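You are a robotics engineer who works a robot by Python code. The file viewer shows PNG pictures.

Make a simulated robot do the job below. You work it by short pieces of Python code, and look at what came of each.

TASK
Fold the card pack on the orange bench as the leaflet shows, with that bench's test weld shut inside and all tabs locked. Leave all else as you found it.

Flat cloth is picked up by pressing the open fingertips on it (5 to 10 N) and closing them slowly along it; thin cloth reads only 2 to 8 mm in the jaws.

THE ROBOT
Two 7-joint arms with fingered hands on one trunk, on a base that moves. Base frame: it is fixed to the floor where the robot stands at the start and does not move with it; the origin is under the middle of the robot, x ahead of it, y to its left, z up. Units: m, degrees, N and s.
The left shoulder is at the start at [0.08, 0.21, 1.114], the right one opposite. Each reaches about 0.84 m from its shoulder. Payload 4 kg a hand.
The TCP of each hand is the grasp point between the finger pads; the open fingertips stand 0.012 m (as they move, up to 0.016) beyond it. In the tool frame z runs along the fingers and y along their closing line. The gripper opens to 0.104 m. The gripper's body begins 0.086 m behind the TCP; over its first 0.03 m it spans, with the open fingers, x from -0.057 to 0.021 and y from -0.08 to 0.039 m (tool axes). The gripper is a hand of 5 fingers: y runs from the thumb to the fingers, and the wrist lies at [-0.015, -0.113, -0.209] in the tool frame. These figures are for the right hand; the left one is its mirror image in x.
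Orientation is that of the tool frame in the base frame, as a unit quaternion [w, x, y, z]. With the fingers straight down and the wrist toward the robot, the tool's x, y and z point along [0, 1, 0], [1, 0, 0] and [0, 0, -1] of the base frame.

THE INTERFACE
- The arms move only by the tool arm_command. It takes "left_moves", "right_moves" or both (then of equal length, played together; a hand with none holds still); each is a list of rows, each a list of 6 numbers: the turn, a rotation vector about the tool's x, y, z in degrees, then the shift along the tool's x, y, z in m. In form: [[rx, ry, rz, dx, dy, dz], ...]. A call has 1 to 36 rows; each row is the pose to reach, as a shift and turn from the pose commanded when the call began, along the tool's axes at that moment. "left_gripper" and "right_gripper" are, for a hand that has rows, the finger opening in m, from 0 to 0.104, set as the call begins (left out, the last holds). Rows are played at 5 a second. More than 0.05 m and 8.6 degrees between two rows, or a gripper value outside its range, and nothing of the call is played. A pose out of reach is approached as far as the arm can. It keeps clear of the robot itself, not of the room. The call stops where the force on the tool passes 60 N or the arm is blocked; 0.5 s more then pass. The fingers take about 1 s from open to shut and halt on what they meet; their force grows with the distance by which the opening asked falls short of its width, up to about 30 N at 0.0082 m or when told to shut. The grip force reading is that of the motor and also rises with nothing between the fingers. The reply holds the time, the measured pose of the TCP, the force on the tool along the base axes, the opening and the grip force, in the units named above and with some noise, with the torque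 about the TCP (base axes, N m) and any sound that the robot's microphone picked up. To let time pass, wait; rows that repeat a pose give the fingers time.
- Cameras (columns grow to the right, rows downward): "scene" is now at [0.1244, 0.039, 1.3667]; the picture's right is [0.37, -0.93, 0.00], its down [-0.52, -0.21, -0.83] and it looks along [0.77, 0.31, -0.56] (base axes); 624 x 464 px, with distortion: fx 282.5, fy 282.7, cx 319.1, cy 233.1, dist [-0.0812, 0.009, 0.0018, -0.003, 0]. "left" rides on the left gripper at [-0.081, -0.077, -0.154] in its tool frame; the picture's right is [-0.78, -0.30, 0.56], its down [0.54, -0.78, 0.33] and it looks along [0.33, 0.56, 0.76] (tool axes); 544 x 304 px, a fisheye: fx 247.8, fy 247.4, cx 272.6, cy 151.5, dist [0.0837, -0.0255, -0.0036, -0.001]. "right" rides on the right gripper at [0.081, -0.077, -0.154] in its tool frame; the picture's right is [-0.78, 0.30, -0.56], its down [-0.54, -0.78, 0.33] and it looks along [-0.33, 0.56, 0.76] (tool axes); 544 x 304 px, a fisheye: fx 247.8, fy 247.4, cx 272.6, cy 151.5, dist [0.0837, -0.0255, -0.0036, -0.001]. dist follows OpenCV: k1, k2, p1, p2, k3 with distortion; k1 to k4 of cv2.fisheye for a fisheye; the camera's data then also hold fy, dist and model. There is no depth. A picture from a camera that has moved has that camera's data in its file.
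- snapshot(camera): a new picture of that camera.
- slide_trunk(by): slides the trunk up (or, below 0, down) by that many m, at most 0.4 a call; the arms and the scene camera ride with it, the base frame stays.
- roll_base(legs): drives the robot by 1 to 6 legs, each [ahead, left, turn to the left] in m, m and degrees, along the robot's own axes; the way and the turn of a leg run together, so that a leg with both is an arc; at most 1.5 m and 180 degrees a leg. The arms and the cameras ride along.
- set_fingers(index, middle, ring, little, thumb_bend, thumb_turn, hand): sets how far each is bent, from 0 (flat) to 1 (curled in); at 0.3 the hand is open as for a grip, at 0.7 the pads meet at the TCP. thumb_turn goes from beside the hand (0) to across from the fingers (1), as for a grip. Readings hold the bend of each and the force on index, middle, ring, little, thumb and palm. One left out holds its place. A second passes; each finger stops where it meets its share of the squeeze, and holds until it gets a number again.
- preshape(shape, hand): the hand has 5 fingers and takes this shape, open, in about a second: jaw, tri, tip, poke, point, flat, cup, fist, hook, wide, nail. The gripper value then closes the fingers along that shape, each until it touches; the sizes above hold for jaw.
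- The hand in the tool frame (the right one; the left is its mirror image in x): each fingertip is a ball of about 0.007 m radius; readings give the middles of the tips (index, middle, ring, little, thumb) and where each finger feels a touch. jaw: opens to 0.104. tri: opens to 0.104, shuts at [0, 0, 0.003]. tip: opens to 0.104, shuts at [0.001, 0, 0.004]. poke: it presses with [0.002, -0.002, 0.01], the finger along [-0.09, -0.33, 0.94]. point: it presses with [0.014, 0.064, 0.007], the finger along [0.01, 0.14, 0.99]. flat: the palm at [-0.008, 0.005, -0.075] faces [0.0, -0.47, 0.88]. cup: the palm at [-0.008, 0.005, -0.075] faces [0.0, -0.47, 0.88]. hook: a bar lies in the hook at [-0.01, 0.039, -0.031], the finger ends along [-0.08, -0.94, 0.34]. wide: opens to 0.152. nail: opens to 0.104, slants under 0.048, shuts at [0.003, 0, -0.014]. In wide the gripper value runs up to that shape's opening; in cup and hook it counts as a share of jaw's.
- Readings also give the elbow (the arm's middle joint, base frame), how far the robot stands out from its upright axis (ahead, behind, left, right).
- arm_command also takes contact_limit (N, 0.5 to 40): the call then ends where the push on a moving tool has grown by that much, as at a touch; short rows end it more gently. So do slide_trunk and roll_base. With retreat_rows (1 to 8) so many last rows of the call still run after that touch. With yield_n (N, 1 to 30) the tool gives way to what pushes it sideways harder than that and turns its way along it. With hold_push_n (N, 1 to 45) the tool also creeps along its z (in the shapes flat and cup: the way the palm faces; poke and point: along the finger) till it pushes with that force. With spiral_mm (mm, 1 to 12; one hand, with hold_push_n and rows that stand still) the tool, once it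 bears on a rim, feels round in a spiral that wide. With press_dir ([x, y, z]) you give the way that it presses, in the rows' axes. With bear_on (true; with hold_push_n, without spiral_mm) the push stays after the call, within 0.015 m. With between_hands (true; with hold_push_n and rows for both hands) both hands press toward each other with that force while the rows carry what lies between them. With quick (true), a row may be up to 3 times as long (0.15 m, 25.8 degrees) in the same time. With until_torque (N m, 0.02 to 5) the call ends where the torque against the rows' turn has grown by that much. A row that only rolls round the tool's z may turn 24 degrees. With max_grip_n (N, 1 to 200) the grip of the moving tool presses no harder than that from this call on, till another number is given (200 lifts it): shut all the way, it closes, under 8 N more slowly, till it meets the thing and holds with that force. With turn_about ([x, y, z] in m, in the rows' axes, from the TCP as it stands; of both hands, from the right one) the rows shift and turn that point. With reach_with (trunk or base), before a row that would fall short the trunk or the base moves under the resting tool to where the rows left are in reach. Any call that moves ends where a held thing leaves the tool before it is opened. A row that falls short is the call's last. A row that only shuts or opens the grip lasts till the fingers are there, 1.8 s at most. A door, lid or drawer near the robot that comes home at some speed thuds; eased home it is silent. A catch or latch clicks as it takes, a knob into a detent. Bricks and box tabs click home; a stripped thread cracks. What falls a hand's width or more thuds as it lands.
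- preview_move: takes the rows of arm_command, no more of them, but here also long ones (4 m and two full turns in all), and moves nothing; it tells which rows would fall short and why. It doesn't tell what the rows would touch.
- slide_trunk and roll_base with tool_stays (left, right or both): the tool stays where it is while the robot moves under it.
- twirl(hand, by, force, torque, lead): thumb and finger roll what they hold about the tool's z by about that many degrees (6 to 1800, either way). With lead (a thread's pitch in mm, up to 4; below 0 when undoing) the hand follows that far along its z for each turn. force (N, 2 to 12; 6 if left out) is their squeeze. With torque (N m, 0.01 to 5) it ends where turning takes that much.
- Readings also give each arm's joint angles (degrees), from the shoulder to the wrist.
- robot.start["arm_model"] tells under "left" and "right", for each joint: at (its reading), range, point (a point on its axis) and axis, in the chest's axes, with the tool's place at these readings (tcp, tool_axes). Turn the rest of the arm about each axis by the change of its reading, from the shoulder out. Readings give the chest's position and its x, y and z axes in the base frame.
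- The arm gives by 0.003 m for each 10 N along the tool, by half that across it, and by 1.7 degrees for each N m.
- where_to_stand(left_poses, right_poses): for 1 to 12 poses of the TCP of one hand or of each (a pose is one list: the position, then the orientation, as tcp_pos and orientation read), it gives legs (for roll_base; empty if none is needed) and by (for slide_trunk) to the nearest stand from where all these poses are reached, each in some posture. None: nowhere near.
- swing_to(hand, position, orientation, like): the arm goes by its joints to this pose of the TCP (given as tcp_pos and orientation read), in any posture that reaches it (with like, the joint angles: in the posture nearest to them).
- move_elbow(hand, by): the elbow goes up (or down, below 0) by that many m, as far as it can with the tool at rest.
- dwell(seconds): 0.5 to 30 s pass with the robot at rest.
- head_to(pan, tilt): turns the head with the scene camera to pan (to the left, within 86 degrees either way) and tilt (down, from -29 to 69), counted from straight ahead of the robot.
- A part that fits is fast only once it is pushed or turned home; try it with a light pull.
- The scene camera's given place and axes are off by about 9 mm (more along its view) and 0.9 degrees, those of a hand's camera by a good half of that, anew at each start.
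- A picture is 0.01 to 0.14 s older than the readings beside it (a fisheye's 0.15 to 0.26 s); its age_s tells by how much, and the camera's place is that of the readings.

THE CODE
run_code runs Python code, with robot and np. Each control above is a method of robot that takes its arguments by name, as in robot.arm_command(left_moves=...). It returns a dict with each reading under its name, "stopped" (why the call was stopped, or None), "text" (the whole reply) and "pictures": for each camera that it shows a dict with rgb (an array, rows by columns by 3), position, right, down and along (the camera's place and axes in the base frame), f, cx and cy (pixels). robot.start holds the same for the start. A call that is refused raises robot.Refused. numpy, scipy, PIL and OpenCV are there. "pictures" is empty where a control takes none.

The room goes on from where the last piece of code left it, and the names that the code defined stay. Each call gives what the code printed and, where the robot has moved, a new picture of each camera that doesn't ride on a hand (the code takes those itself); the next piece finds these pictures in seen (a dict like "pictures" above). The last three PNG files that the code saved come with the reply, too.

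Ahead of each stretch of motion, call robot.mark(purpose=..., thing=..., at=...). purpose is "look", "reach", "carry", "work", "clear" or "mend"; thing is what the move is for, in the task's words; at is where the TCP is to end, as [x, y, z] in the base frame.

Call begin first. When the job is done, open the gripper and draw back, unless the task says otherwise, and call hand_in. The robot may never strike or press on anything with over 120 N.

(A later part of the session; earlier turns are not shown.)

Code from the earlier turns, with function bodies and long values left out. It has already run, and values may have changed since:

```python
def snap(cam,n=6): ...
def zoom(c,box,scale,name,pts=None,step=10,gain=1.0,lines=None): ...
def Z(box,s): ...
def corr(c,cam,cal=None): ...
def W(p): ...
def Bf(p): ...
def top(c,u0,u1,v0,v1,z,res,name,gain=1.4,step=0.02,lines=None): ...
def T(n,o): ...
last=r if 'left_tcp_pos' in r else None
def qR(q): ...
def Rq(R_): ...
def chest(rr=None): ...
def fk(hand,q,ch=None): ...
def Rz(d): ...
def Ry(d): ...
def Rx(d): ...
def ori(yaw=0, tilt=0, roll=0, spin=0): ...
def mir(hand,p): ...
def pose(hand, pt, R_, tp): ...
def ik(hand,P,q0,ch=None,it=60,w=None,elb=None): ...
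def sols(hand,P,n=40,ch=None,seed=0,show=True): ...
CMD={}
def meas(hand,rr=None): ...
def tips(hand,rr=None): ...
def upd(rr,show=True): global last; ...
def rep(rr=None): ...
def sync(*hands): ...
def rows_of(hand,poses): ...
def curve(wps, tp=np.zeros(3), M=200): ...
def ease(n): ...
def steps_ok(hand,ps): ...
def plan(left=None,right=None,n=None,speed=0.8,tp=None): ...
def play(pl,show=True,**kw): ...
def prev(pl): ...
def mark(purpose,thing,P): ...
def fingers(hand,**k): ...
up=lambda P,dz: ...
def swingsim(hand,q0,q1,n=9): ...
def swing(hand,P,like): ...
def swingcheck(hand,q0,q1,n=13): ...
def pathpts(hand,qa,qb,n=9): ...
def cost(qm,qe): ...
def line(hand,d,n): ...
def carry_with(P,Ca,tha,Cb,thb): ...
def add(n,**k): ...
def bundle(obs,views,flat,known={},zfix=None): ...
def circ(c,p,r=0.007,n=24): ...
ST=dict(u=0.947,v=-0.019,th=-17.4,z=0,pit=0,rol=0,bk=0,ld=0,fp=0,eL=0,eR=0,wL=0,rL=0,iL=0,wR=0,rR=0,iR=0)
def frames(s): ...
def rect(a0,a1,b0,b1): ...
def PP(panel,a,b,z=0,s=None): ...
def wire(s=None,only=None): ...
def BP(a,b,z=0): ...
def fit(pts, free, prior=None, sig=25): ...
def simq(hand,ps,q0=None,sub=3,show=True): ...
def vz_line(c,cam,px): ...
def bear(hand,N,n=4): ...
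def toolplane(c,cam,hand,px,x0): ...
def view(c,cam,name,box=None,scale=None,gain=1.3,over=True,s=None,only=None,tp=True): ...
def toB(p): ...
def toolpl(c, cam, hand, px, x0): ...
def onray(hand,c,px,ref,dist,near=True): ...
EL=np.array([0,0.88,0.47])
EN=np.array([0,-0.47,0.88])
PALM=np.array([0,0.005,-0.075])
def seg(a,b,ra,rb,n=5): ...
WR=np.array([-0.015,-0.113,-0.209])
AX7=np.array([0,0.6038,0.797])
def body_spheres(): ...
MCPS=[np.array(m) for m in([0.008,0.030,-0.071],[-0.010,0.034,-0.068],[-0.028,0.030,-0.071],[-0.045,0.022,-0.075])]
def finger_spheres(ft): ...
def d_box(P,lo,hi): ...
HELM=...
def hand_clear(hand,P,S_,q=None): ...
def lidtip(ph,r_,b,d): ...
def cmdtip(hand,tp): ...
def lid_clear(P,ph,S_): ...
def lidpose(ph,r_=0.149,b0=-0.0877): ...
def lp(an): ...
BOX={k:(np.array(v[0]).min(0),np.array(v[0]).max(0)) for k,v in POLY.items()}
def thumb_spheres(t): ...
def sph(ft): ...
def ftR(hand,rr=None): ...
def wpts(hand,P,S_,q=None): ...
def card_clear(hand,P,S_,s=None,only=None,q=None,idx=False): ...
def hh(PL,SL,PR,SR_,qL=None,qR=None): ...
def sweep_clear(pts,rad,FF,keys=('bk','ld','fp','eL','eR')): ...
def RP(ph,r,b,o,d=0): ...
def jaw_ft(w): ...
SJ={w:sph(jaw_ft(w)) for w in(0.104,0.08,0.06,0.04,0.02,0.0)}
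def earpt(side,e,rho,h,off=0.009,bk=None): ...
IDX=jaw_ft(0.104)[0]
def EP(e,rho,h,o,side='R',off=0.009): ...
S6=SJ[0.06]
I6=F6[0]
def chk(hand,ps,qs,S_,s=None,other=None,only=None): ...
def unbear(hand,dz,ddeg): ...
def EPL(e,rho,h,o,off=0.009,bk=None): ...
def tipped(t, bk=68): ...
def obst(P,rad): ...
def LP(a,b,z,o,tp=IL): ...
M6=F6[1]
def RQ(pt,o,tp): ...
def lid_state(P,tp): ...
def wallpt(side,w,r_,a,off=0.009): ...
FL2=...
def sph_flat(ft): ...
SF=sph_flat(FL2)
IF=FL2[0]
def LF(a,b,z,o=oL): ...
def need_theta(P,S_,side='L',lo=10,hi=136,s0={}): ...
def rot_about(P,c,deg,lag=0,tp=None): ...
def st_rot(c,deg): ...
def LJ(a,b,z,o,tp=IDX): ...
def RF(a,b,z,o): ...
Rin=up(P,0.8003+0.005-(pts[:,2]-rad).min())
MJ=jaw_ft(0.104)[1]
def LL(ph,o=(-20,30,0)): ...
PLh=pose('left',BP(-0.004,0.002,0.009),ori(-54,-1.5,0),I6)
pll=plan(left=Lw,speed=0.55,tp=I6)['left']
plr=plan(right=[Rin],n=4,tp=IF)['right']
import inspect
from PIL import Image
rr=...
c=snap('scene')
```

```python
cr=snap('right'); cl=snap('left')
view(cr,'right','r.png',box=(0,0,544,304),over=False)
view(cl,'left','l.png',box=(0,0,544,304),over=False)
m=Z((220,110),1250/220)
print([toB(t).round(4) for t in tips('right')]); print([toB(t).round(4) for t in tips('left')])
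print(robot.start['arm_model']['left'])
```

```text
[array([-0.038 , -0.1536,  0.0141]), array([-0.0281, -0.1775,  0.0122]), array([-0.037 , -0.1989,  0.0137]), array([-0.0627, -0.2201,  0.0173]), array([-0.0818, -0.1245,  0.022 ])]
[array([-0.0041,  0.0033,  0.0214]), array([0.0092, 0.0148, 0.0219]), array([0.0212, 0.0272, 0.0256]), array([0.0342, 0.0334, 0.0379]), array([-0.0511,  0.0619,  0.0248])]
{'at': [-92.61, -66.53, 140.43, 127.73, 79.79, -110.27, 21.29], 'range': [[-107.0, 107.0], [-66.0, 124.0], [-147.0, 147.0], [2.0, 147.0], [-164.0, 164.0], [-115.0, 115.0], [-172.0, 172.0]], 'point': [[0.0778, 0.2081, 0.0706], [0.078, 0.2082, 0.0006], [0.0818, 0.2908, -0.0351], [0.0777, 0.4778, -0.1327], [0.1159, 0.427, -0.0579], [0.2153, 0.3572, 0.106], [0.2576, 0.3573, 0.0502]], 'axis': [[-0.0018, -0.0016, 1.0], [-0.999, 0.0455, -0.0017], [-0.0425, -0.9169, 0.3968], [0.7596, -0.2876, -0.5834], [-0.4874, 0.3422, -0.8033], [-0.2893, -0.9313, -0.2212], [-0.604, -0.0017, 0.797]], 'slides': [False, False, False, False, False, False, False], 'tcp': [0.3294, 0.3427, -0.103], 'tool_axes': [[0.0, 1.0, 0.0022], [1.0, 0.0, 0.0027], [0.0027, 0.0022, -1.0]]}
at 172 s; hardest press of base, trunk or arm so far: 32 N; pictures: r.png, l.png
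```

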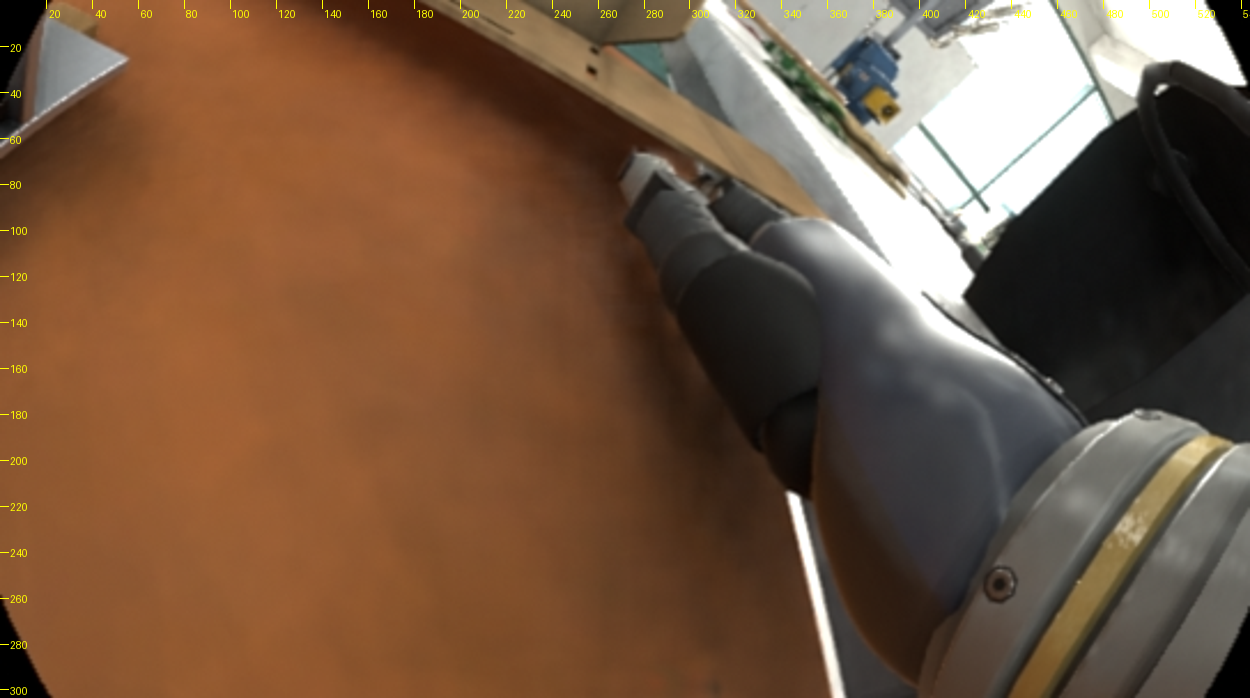

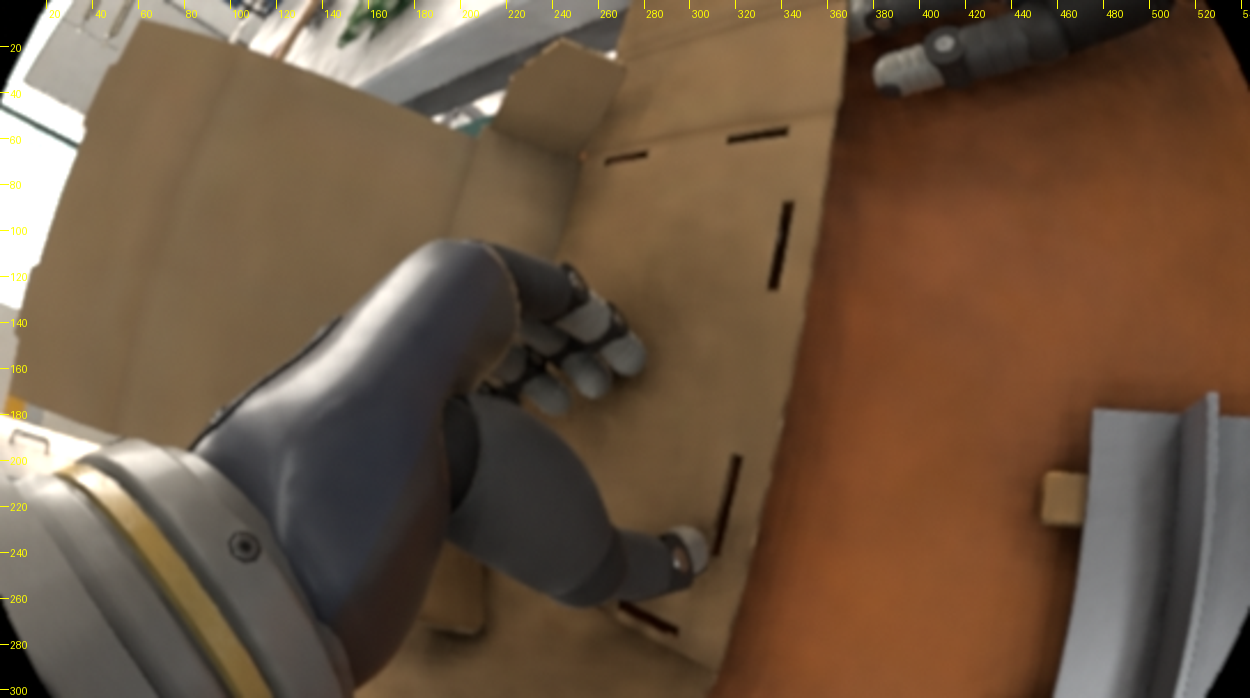

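```python
P1=up(CMD['left'],-0.007); P2=up(CMD['left'],-0.014); P3=up(CMD['left'],-0.017)
mark('work','base of the card pack',P3)
rr=play({'left':[P1,P2,P3]})
print([toB(t).round(4) for t in tips('left')])
if not rr['stopped']:
    rr=bear('left',18,n=3)
    print([toB(t).round(4) for t in tips('left')])
c=snap('scene'); cl=snap('left')
view(c,'scene','s.png',box=(220,110,440,290),over=True)
view(cl,'left','l.png',box=(0,0,544,304),over=True)
```

```text
t 173.2 stopped: None
  > left_touch: [[-0.0104, 0.0391, 0.012], [0.0097, 0.0355, 0.0121], -, -, -]
  > right_touch: [[0.017, 0.0815, -0.0451], -, -, -, -]
  > left joints allow a turn about the tool's z of: [60.0, 0.0]
  > hardest press of base, trunk or arm so far: 32 N
  > stops so far: 1
left [0.9356 0.0275 0.8145] err [ 1.2 -0.5  1.2] 1.0deg F [ 0.9 -0.1  6.9] ff [1.1, 5.0, 0.1, 0.0, 0.1, 0.1] q [22, 77, -105, 67, 89, -35, -9] elb [0.7  0.35 1.12]
right [ 0.8159 -0.1541  0.7599] err [-1.1 -2.9 -0.8] 0.5deg F [-1.2 -0.5 -2.5] ff [2.3, 0.0, 0.0, 0.1, 0.1, 0.1] q [59, 54, -132, 105, -22, -70, 105] elb [ 0.56 -0.41  1.02]
[array([-0.0029,  0.0017,  0.007 ]), array([0.0104, 0.0133, 0.0076]), array([0.0223, 0.0257, 0.0113]), array([0.0352, 0.032 , 0.0236]), array([-0.0502,  0.0602,  0.0098])]
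t 174.3 stopped: None
  > left_mean force: [-0.82, 0.86, 14.41]
  > left_touch: [[-0.0102, 0.0376, 0.0117], [0.0099, 0.0357, 0.0122], -, -, [-0.0041, -0.0436, 0.0129]]
  > right_mean force: [0.37, -1.7, -1.77]
  > right_touch: [[0.0177, 0.0817, -0.0451], -, -, -, -]
  > left joints allow a turn about the tool's z of: [60.0, 0.0]
  > hardest press of base, trunk or arm so far: 32 N
  > stops so far: 1
left [0.9367 0.0263 0.8151] err [ 1.1 -1.1  0.6] 0.7deg F [-1.5  2.  18.6] ff [11.6, 3.6, 0.1, 0.0, 2.7, 0.0] q [22, 76, -104, 67, 89, -35, -10] elb [0.7  0.35 1.12]
right [ 0.8156 -0.1525  0.7596] err [-1.4 -1.3 -1.1] 0.4deg F [ 0.2 -2.  -0.8] ff [2.4, 0.1, 0.0, 0.0, 0.0, 0.0] q [59, 54, -132, 105, -22, -70, 105] elb [ 0.56 -0.41  1.02]
[array([-0.0015,  0.0017,  0.0087]), array([0.0096, 0.0125, 0.0085]), array([0.0235, 0.0248, 0.0123]), array([0.0363, 0.0313, 0.0247]), array([-0.0497,  0.0577,  0.0099])]
at 174 s; hardest press of base, trunk or arm so far: 32 N; pictures: scene, s.png, l.png
```

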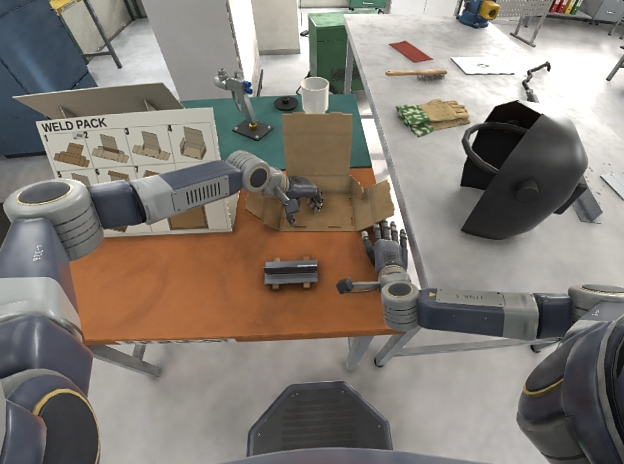

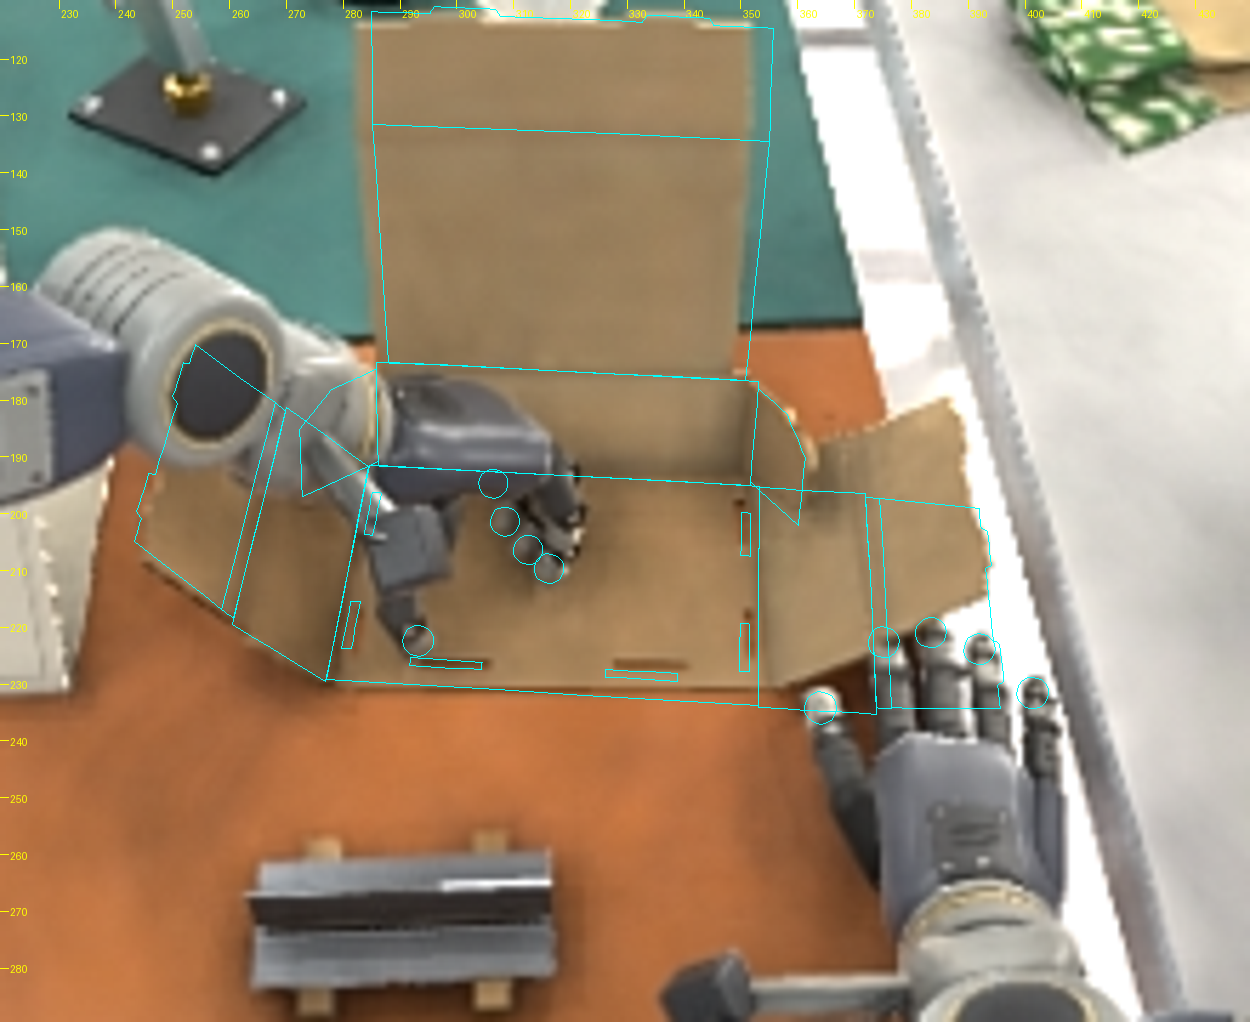

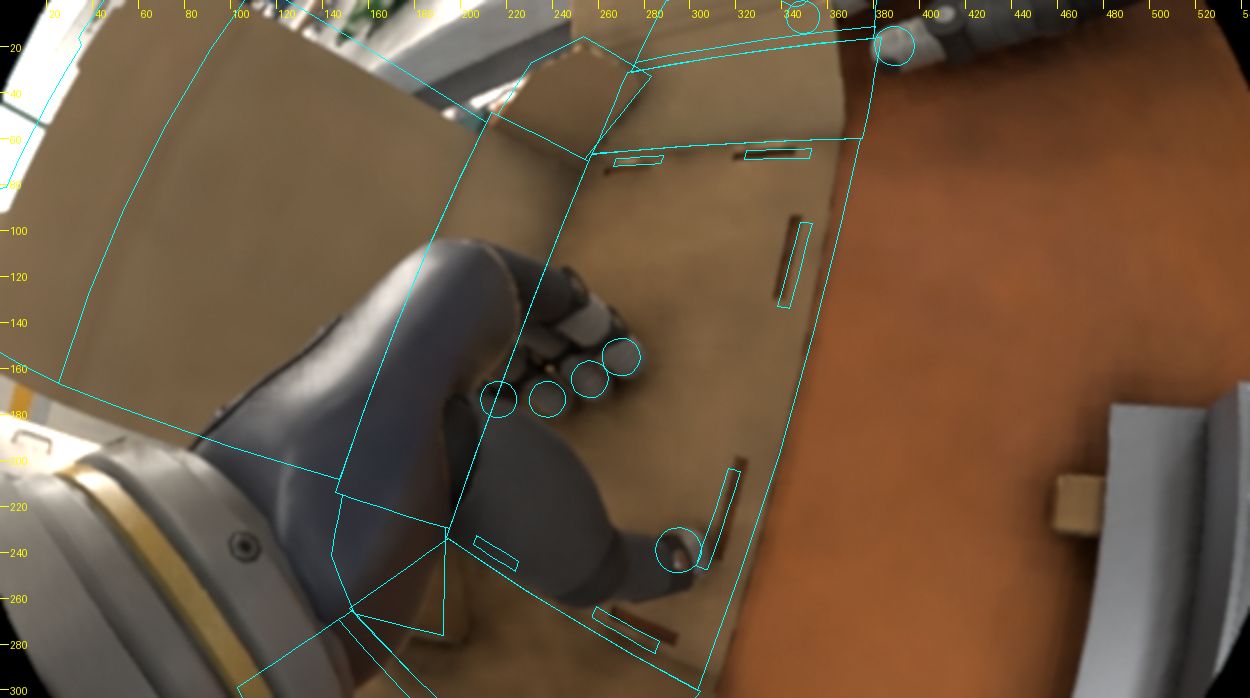

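```python
ms=Z((220,110),1250/220); ml=Z((0,0),1250/544)
ST['wR']=30
fit([(cl,'left',ml(788,257),'base',-0.0545,-0.045),(cl,'left',ml(765,153),'base',-0.035,-0.092),(cl,'left',ml(643,625),'base',-0.035,0.092),
     (c,'scene',ms(650,665),'base',-0.0545,-0.045),(c,'scene',ms(452,663),'base',-0.0545,0.045),(c,'scene',ms(988,596),'iR',-0.0645,-0.0495),(c,'scene',ms(950,397),'iR',0.064,-0.0495)],['u','v','th','wR','rR'])
view(c,'scene','s.png',box=(220,110,440,290),over=True)
view(cl,'left','l.png',box=(0,0,544,304),over=True)
print([toB(t).round(4) for t in tips('right')]); print([toB(t).round(4) for t in tips('left')])
```

```text
{'u': 0.9554, 'v': -0.0081, 'th': -3.3, 'wR': 27.0, 'rR': 16.7} res [ 0.4 -1.3 -0.6 -1.3 -1.4  1.9 -0.   0.8  0.3  1.   0.3  1.1 -0.2 -1.1]
[array([-0.0485, -0.1511,  0.0141]), array([-0.0406, -0.1744,  0.0112]), array([-0.0509, -0.1951,  0.0127]), array([-0.078 , -0.2145,  0.0163]), array([-0.0904, -0.1178,  0.0213])]
[array([-0.0018,  0.002 ,  0.0087]), array([0.01  , 0.0121, 0.0085]), array([0.0247, 0.0235, 0.0123]), array([0.0379, 0.029 , 0.0247]), array([-0.0462,  0.0611,  0.0099])]
at 174 s; hardest press of base, trunk or arm so far: 32 N; pictures: s.png, l.png
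```

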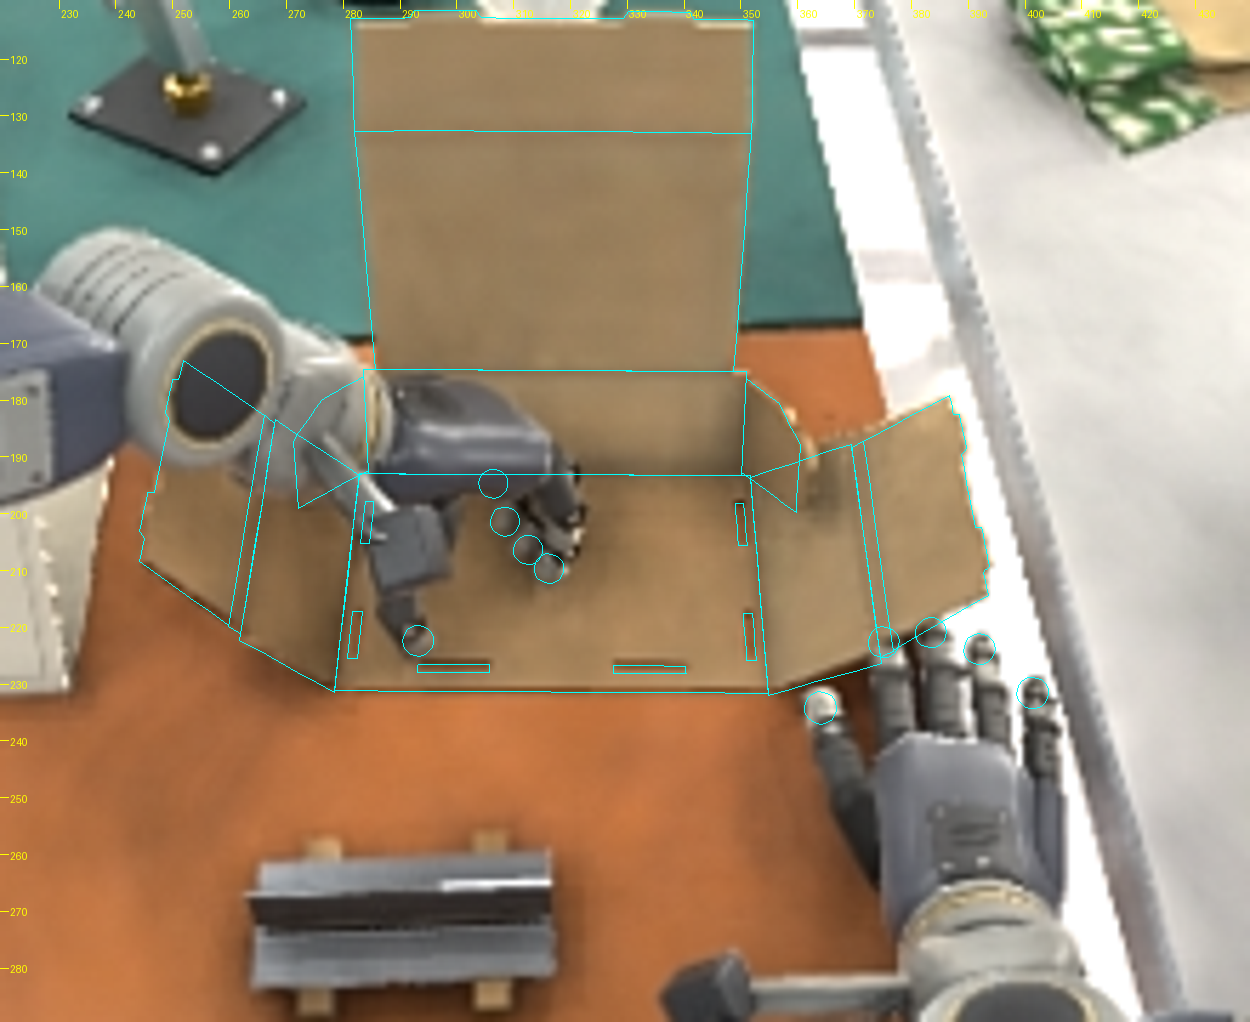

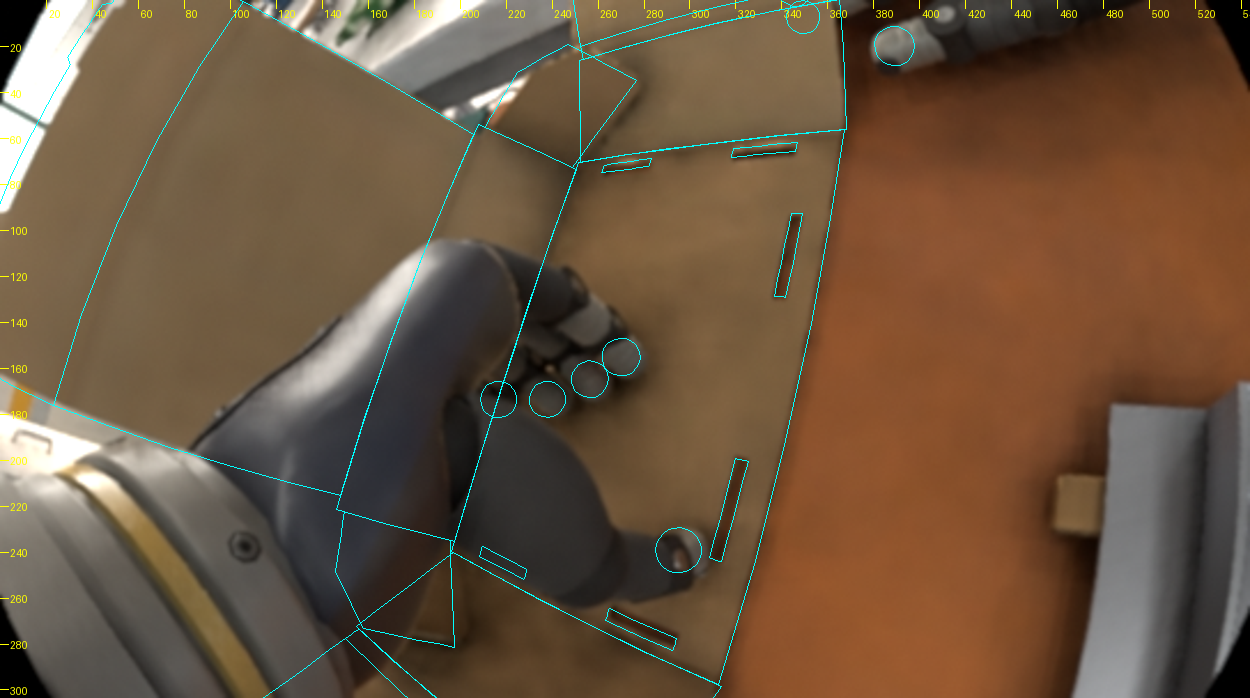

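```python
print(FL2)
print(last['text'])
print(HELM.min(0),HELM.max(0))
```

```text
[[ 0.011   0.097  -0.024 ]
 [-0.0113  0.1033 -0.0175]
 [-0.033   0.098  -0.0234]
 [-0.0536  0.073  -0.0334]
 [ 0.044   0.057  -0.048 ]]
time: 174.3
left_tcp_pos: [0.8712, 0.3451, 0.8151]
left_orientation: [0.003, 0.881, 0.473, -0.003]
left_ft_force: [-2.1, 1.4, 18.6]
left_mean force: [-0.82, 0.86, 14.41]
left_still pressing with: 18
left_torque: [-0.31, -0.32, -0.02]
left_grip_width: 0.0592
left_grasp_force: 0.0
left_shape: jaw
left_bend: [0.48, 0.48, 0.47, 0.46, 0.47, 0.99]
left_finger forces: [11.6, 3.6, 0.1, 0.0, 2.7, 0.0]
left_fingertips: [[-0.0055, 0.0361, 0.0041], [0.01, 0.0359, 0.0042], [0.0286, 0.0366, 0.0003], [0.0422, 0.0408, -0.0122], [-0.0018, -0.0377, 0.0027]]
left_touch: [[-0.0102, 0.0376, 0.0117], [0.0099, 0.0357, 0.0122], -, -, [-0.0041, -0.0436, 0.0129]]
left_joint angles: [21.9, 76.2, -104.3, 66.7, 89.3, -34.8, -10.1]
left_elbow: [0.5405, 0.5742, 1.1172]
right_tcp_pos: [0.8186, 0.1357, 0.7596]
right_orientation: [0.103, 0.63, 0.757, 0.139]
right_ft_force: [0.9, -1.8, -0.8]
right_mean force: [0.37, -1.7, -1.77]
right_torque: [0.12, 0.07, -0.11]
right_grip_width: 0.096
right_grasp_force: 0.0
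right_shape: flat
right_bend: [0.0, 0.0, 0.0, 0.0, 0.7, 0.0]
right_finger forces: [2.4, 0.1, 0.0, 0.0, 0.0, 0.0]
right_fingertips: [[0.0109, 0.0964, -0.0254], [-0.0115, 0.1053, -0.0196], [-0.0332, 0.0983, -0.0241], [-0.0552, 0.0762, -0.0364], [0.0397, 0.0562, -0.047]]
right_touch: [[0.0177, 0.0817, -0.0451], -, -, -, -]
right_joint angles: [58.8, 53.5, -132.4, 105.2, -21.6, -70.3, 104.8]
right_elbow: [0.6675, -0.196, 1.0158]
left joints allow a turn about the tool's z of: [60.0, 0.0]
trunk travel left (down, up): [-0.559, 0.281]
robot x, y, heading: [0.3335, 0.1367, 20.0]
stands out: [0.645, 0.27, 0.407, 0.494]
chest position: [0.3338, 0.1378, 1.1819]
chest axes: [[0.9394, 0.3427, -0.0004], [-0.3427, 0.9394, 0.0004], [0.0005, -0.0002, 1.0]]
head pan, tilt: [-3.1, 54.1]
hardest press of base, trunk or arm so far: 32 N
stops so far: 1
[ 0.785 -0.42   0.853] [ 1.02 -0.31  1.13]
at 174 s; hardest press of base, trunk or arm so far: 32 N; pictures: none, as the robot has not moved
```

```python
print(MCPS,PALM,EL,EN,WR,AX7)
try:
    import matplotlib; print('mpl',matplotlib.__version__)
except Exception as e: print(e)
try:
    import numba; print('numba')
except Exception as e: print(e)
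import shutil; print(shutil.which('gcc'),shutil.which('cc'))
import os; print(os.cpu_count(), sorted(os.listdir('.'))[:80])
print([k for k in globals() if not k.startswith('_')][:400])
```

```text
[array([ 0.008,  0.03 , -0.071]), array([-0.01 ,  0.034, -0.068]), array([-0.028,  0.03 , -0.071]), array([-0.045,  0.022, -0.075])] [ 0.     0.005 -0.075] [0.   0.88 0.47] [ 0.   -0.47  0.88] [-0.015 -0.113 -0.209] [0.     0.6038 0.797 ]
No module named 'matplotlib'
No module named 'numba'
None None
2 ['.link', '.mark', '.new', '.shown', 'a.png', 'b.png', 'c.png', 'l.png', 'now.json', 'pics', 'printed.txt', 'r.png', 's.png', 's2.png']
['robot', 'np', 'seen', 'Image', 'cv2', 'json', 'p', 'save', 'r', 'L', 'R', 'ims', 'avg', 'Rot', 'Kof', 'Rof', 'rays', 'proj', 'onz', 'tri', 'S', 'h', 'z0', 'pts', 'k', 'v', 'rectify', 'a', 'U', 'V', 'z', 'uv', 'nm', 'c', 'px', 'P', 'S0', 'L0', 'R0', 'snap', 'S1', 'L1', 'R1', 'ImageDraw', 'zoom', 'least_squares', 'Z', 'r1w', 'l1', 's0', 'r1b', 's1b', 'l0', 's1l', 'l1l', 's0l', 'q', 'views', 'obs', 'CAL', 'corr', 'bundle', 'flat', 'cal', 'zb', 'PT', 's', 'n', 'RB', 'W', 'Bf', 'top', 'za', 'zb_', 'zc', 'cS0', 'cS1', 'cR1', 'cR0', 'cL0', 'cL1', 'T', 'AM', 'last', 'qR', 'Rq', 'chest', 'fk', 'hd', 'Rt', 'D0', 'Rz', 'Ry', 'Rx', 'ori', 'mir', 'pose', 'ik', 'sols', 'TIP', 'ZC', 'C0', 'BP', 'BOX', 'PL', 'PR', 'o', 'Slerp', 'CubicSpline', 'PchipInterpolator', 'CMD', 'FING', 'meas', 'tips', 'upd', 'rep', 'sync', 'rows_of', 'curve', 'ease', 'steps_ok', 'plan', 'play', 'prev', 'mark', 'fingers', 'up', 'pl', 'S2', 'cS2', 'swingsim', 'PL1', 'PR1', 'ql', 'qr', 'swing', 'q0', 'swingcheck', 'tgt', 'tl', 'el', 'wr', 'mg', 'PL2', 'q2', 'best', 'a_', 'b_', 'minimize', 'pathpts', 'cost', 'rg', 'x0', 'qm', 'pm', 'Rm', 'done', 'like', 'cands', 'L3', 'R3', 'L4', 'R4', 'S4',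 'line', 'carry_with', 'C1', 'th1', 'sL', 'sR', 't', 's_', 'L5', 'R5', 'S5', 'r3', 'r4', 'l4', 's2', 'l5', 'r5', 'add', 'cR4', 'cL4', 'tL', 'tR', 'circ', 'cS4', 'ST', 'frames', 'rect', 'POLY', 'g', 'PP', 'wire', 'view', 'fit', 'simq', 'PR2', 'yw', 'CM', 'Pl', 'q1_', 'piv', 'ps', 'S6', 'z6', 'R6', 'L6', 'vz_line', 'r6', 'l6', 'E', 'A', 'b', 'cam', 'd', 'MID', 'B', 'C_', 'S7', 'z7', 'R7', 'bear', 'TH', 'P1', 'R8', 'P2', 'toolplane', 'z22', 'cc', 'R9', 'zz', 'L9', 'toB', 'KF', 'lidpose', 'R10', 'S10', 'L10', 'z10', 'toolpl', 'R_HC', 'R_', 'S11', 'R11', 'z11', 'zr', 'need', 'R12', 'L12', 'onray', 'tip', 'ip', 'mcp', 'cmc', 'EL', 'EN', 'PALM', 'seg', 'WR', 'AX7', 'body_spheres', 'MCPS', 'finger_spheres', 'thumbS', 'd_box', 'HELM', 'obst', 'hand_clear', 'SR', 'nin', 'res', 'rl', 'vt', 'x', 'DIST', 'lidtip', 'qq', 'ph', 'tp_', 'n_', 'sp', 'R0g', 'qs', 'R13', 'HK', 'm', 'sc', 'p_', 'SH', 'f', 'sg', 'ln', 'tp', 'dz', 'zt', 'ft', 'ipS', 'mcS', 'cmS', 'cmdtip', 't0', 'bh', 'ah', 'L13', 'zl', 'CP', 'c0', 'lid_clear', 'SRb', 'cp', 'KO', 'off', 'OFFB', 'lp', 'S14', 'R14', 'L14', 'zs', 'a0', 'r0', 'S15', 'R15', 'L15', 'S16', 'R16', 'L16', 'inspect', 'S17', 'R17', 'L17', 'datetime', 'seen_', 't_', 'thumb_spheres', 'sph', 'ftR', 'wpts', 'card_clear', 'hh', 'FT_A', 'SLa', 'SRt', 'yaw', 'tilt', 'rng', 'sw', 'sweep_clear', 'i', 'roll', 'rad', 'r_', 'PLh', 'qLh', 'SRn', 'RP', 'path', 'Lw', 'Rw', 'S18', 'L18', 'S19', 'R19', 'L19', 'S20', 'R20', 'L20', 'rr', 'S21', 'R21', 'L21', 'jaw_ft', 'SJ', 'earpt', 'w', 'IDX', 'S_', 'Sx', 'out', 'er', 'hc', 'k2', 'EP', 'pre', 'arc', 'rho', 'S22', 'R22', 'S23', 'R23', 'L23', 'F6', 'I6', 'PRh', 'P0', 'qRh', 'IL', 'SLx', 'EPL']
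at 174 s; hardest press of base, trunk or arm so far: 32 N; pictures: none, as the robot has not moved
```

```python
def G(side): return 1 if side=='L' else -1
def HD(side): return 'left' if side=='L' else 'right'
def XZ(side,x,z,a=0): return BP(a,G(side)*(0.0985+x),z)
def toXZ(side,p):
    q=toB(p); return np.array([G(side)*q[1]-0.0985,q[2],q[0]])
def oin(side,psi,t,roll=0):  # heading psi towards the inside, index side up by roll
    g=-G(side); return ori(ST['th']+g*psi,t,g*roll)
def edge2(w,beta,f=0.5,L=0.0495):
    a1,a2,a3=np.radians([w,w+f*beta,w+beta]); d=lambda a:np.array([np.cos(a),np.sin(a)])
    k1=0.0535*d(a1); k2=k1+0.007*d(a2); return k2+L*d(a3),k1,k2,d(a3)
def tipsXZ(side,R_,ft):
    o=XZ(side,0,0); return np.array([toXZ(side,o+R_@mir(HD(side),t)) for t in ft])
def notch(side,R_,ft,i=0,r=0.0078):
    T=tipsXZ(side,R_,ft); A,B=T[i,:2],T[i+1,:2]; d=np.linalg.norm(A-B); e=(A-B)/d; n=np.array([-e[1],e[0]])
    if n[1]>0: n=-n
    h=np.sqrt(max(r*r-d*d/4,0)); return (A+B)/2+n*h,np.degrees(np.arctan2(n[0],-n[1])),np.degrees(np.arcsin(min(1,d/2/r))),T
def notchpose(side,w,beta,o,wd=0.104,a_mid=0.002,ft=None):
    R_=oin(side,*o); ft=jaw_ft(wd) if ft is None else ft; N,ax,ha,T=notch(side,R_,ft); e=edge2(w,beta)[0]
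    return (XZ(side,e[0]-N[0],e[1]-N[1],a_mid-T[1,2]),R_),ax,ha
def facepose(side,w,beta,rho,o,wd,a_mid=0.002,i=1):
    R_=oin(side,*o); T=tipsXZ(side,R_,jaw_ft(wd)); e,k1,k2,d=edge2(w,beta); n=np.array([d[1],-d[0]]); c=k2+rho*d+0.009*n
    return (XZ(side,c[0]-T[i,0],c[1]-T[i,1],a_mid-T[1,2]),R_)
ST['wR']=31; ST['rR']=4
PLm=meas('left'); qL=np.array(last['left_joint angles'])
seq=[(52,4,(58,12,16)),(65,22,(56,10,12)),(82,30,(54,8,6)),(92,50,(54,5,0)),(92,75,(56,2,0)),(92,95,(62,0,0))]
q=np.array(last['right_joint angles'],float)
ps=[]
for w,be,o in seq:
    P,ax,ha=notchpose('R',w,be,o); ps.append(P); print(w,be,o,'axis %.0f half %.0f'%(ax,ha),P[0].round(3),'thumb',toXZ('R',P[0]+P[1]@jaw_ft(0.104)[4]).round(3))
ps.append(facepose('R',90,130,0.04,(75,0,0),0.07)); ps.append(facepose('R',90,180,0.035,(80,0,0),0.01))
pl=plan(right=ps[:1]); qs=simq('right',pl['right'],show=False); print(len(qs),qs[-1].round())
q=qs[-1]
for P,wd in zip(ps,[0.104]*6+[0.06,0]):
    q,e=ik('right',P,q); print(q.round(),round(e,4),hand_clear('right',P,SJ[wd],q),'hh',hh(PLm,S6,P,SJ[wd],qL,q),'lid',card_clear('right',P,SJ[wd],{'bk':90},['ld','fp'],q))
```

```text
52 4 (58, 12, 16) axis -31 half 38 [ 0.903 -0.219  0.889] thumb [ 0.162  0.072 -0.075]
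65 22 (56, 10, 12) axis -23 half 38 [ 0.904 -0.18   0.907] thumb [ 0.123  0.092 -0.076]
82 30 (54, 8, 6) axis -12 half 38 [ 0.905 -0.139  0.91 ] thumb [ 0.083  0.096 -0.078]
92 50 (54, 5, 0) axis -2 half 38 [ 0.908 -0.107  0.897] thumb [ 0.051  0.087 -0.077]
92 75 (56, 2, 0) axis -2 half 36 [ 0.91  -0.098  0.88 ] thumb [ 0.043  0.073 -0.074]
92 95 (62, 0, 0) axis -2 half 29 [ 0.914 -0.099  0.865] thumb [ 0.048  0.06  -0.064]
11 [  49.   96. -129.   66.   -2.   49.   99.]
[  49.   96. -129.   66.   -2.   49.   99.] 0.0 {'bench': 0.0858, 'slab': 0.0153, 'helm': -0.0269, 'leaf': 0.3775, 'weld': 0.2232} hh 0.1466 lid {'ld': 0.0885, 'fp': 0.0929}
[  47.  102. -129.   76.   -2.   38.  104.] 0.0001 {'bench': 0.0927, 'slab': 0.0354, 'helm': 0.0027, 'leaf': 0.3386, 'weld': 0.2048} hh 0.1105 lid {'ld': 0.05, 'fp': 0.0513}
[  41.  107. -131.   84.   -3.   24.  108.] 0.0002 {'bench': 0.0906, 'slab': 0.0589, 'helm': 0.0479, 'leaf': 0.2983, 'weld': 0.1849} hh 0.0712 lid {'ld': 0.0239, 'fp': 0.025}
[  32.  111. -137.   87.   -4.   13.  113.] 0.0 {'bench': 0.081, 'slab': 0.0792, 'helm': 0.0851, 'leaf': 0.2652, 'weld': 0.1637} hh 0.0356 lid {'ld': 0.0116, 'fp': 0.0165}
[  27.  110. -140.   84.   -4.   15.  115.] 0.0 {'bench': 0.0672, 'slab': 0.0813, 'helm': 0.089, 'leaf': 0.2549, 'weld': 0.1505} hh 0.0259 lid {'ld': 0.0123, 'fp': 0.0132}
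[  25.  106. -140.   78.   -7.   22.  111.] 0.0 {'bench': 0.0538, 'slab': 0.073, 'helm': 0.08, 'leaf': 0.254, 'weld': 0.143} hh 0.0216 lid {'ld': 0.0102, 'fp': 0.0204}
[  25.   98. -136.   64.  -11.   36.  100.] 0.0001 {'bench': 0.0326, 'slab': 0.0798, 'helm': 0.0609, 'leaf': 0.2557, 'weld': 0.143} hh 0.0228 lid {'ld': 0.003, 'fp': 0.0286}
[  23.   93. -135.   56.  -12.   42.   95.] 0.0 {'bench': 0.0137, 'slab': 0.0882, 'helm': 0.0533, 'leaf': 0.271, 'weld': 0.1498} hh 0.0306 lid {'ld': 0.0016, 'fp': 0.0399}
at 174 s; hardest press of base, trunk or arm so far: 32 N; pictures: none, as the robot has not moved
```

```python
for w0 in (52,60):
  for o in [(58,0,14),(58,-10,14),(50,-5,12),(50,-12,12),(45,-8,8),(55,-15,10)]:
    P,ax,ha=notchpose('R',w0,4,o,a_mid=-0.003); pl=plan(right=[P]); q=simq('right',pl['right'],show=False)[-1]
    print(w0,o,'axis %.0f half %.0f'%(ax,ha),q.round(),round(np.linalg.norm(fk('right',q)[0]-P[0]),4),{k:v for k,v in hand_clear('right',P,SJ[0.104],q).items() if k in('slab','helm')},fk('right',q)[2][[3,5]].round(2).tolist())
print()
th=ST['th']
arcR=[RF(-0.044,-0.146,0.035,(th-3,22,0)),RF(-0.040,-0.133,0.06,(th-1,19,0)),RF(-0.038,-0.112,0.075,(th,16,0)),RF(-0.038,-0.09,0.079,(th,13,0)),RF(-0.038,-0.076,0.076,(th,12,0))]
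pa=plan(right=arcR,speed=0.45)['right']; qs=simq('right',pa,show=False)
for P,q in zip(pa,qs):
    nt=need_theta(P,SF,'R',s0={'rR':14}); print(nt,hand_clear('right',P,SF,q),hh(PLm,S6,P,SF,qL,q),q.round())
```

```text
52 (58, 0, 14) axis -28 half 37 [  37.  108. -147.   66.   10.   51.  100.] 0.0 {'slab': 0.0393, 'helm': -0.0163} [[0.66, -0.37, 1.29], [0.89, -0.35, 1.1]]
52 (58, -10, 14) axis -28 half 37 [  31.  110. -147.   61.   -1.   56.  112.] 0.0 {'slab': 0.0544, 'helm': 0.0043} [[0.67, -0.35, 1.3], [0.92, -0.32, 1.13]]
52 (50, -5, 12) axis -21 half 45 [  36.  113. -145.   73.    3.   42.  112.] 0.0 {'slab': 0.0491, 'helm': 0.0043} [[0.65, -0.37, 1.31], [0.87, -0.32, 1.12]]
52 (50, -12, 12) axis -21 half 45 [  32.  113. -145.   69.   -6.   48.  123.] 0.0 {'slab': 0.0534, 'helm': 0.0206} [[0.66, -0.35, 1.31], [0.9, -0.31, 1.13]]
52 (45, -8, 8) axis -13 half 50 [  37.  115. -142.   79.   -9.   34.  126.] 0.0 {'slab': 0.0539, 'helm': 0.0262} [[0.64, -0.37, 1.32], [0.86, -0.3, 1.13]]
52 (55, -15, 10) axis -20 half 39 [  43.   96. -109.   65.  126.  -63.  -38.] 0.0 {'slab': 0.0557, 'helm': 0.0268} [[0.64, -0.41, 1.22], [0.91, -0.29, 1.14]]
60 (58, 0, 14) axis -28 half 37 [  35.  110. -147.   67.   11.   50.  101.] 0.0 {'slab': 0.0474, 'helm': -0.002} [[0.66, -0.37, 1.3], [0.89, -0.34, 1.11]]
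60 (58, -10, 14) axis -28 half 37 [  30.  111. -146.   62.   -2.   56.  114.] 0.0 {'slab': 0.0675, 'helm': 0.0191} [[0.67, -0.35, 1.3], [0.92, -0.31, 1.13]]
60 (50, -5, 12) axis -21 half 45 [  35.  114. -145.   74.    3.   41.  114.] 0.0 {'slab': 0.0572, 'helm': 0.0195} [[0.65, -0.36, 1.32], [0.87, -0.31, 1.12]]
60 (50, -12, 12) axis -21 half 45 [  31.  115. -146.   69.   -4.   47.  123.] 0.0 {'slab': 0.0684, 'helm': 0.0343} [[0.66, -0.34, 1.32], [0.9, -0.29, 1.14]]
60 (45, -8, 8) axis -13 half 50 [  35.  117. -143.   80.   -7.   34.  127.] 0.0 {'slab': 0.063, 'helm': 0.0409} [[0.65, -0.36, 1.33], [0.86, -0.29, 1.14]]
60 (55, -15, 10) axis -20 half 39 [  41.   97. -109.   66.  126.  -63.  -36.] 0.0 {'slab': 0.0706, 'helm': 0.0413} [[0.65, -0.41, 1.23], [0.91, -0.28, 1.15]]

(41.5, 28, [-0.07, -0.147, 0.035]) {'bench': 0.0163, 'slab': 0.01, 'helm': 0.1292, 'leaf': 0.2462, 'weld': 0.0811} 0.1235 [  58.   55. -132.  106.  -22.  -70.  104.]
(53.5, 28, [-0.068, -0.144, 0.053]) {'bench': 0.0345, 'slab': 0.0133, 'helm': 0.1314, 'leaf': 0.2483, 'weld': 0.0923} 0.1198 [  58.   58. -130.  109.  -19.  -69.  101.]
(65.5, 28, [-0.065, -0.134, 0.07]) {'bench': 0.0499, 'slab': 0.0243, 'helm': 0.1413, 'leaf': 0.2436, 'weld': 0.1039} 0.1114 [  57.   60. -127.  112.  -13.  -70.   97.]
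(76.0, 28, [-0.063, -0.121, 0.082]) {'bench': 0.0616, 'slab': 0.0416, 'helm': 0.1508, 'leaf': 0.2333, 'weld': 0.103} 0.0987 [  54.   61. -122.  114.   -7.  -72.   94.]
(88.0, 30, [-0.038, -0.104, 0.078]) {'bench': 0.0683, 'slab': 0.06, 'helm': 0.1378, 'leaf': 0.2373, 'weld': 0.0968} 0.0853 [  50.   61. -118.  114.   -1.  -75.   91.]
(101.5, 30, [-0.038, -0.085, 0.078]) {'bench': 0.0684, 'slab': 0.0774, 'helm': 0.1242, 'leaf': 0.2379, 'weld': 0.0871} 0.0688 [  45.   60. -114.  113.    3.  -78.   89.]
(107.5, 30, [-0.038, -0.076, 0.076]) {'bench': 0.0661, 'slab': 0.0848, 'helm': 0.1196, 'leaf': 0.2365, 'weld': 0.081} 0.0608 [  43.   60. -112.  112.    4.  -79.   89.]
at 174 s; hardest press of base, trunk or arm so far: 32 N; pictures: none, as the robot has not moved
```

```python
mark('work','right side wall of the card pack',pa[-1])
rr=play({'right':pa})
c=snap('scene'); cl=snap('left'); cr=snap('right')
s_={**ST,'wR':105,'rR':10,'eR':110}
view(c,'scene','s.png',box=(220,110,440,290),over=False)
view(cl,'left','l.png',box=(0,0,544,304),over=True,s=s_)
view(cr,'right','r.png',box=(0,0,544,304),over=True,s=s_)
```

```text
t 176.2 stopped: None
  > left_touch: [[-0.0101, 0.0409, 0.0116], [0.0088, 0.0349, 0.0126], -, -, [-0.0029, -0.0428, 0.0124]]
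  > right_touch: [[0.0145, 0.0962, -0.0232], -, -, -, -]
  > right joints allow a turn about the tool's z of: [50.0, -360.0]
  > hardest press of base, trunk or arm so far: 32 N
  > stops so far: 1
left [0.9365 0.0263 0.8151] err [-0.2 -0.   0. ] 0.3deg F [-3.1  2.1 18. ] ff [3.1, 13.0, 0.1, 0.0, 2.1, 0.0] q [22, 76, -105, 67, 89, -34, -10] elb [0.7  0.35 1.12]
right [ 0.8216 -0.0895  0.8355] err [-1.  -2.   0.7] 0.8deg F [-0.2 -3.3  0.3] ff [2.3, 0.0, 0.1, 0.0, 0.0, 0.0] q [44, 60, -113, 113, 4, -80, 90] elb [ 0.62 -0.39  1.04]
at 177 s; hardest press of base, trunk or arm so far: 32 N; pictures: scene, s.png, l.png, r.png
```

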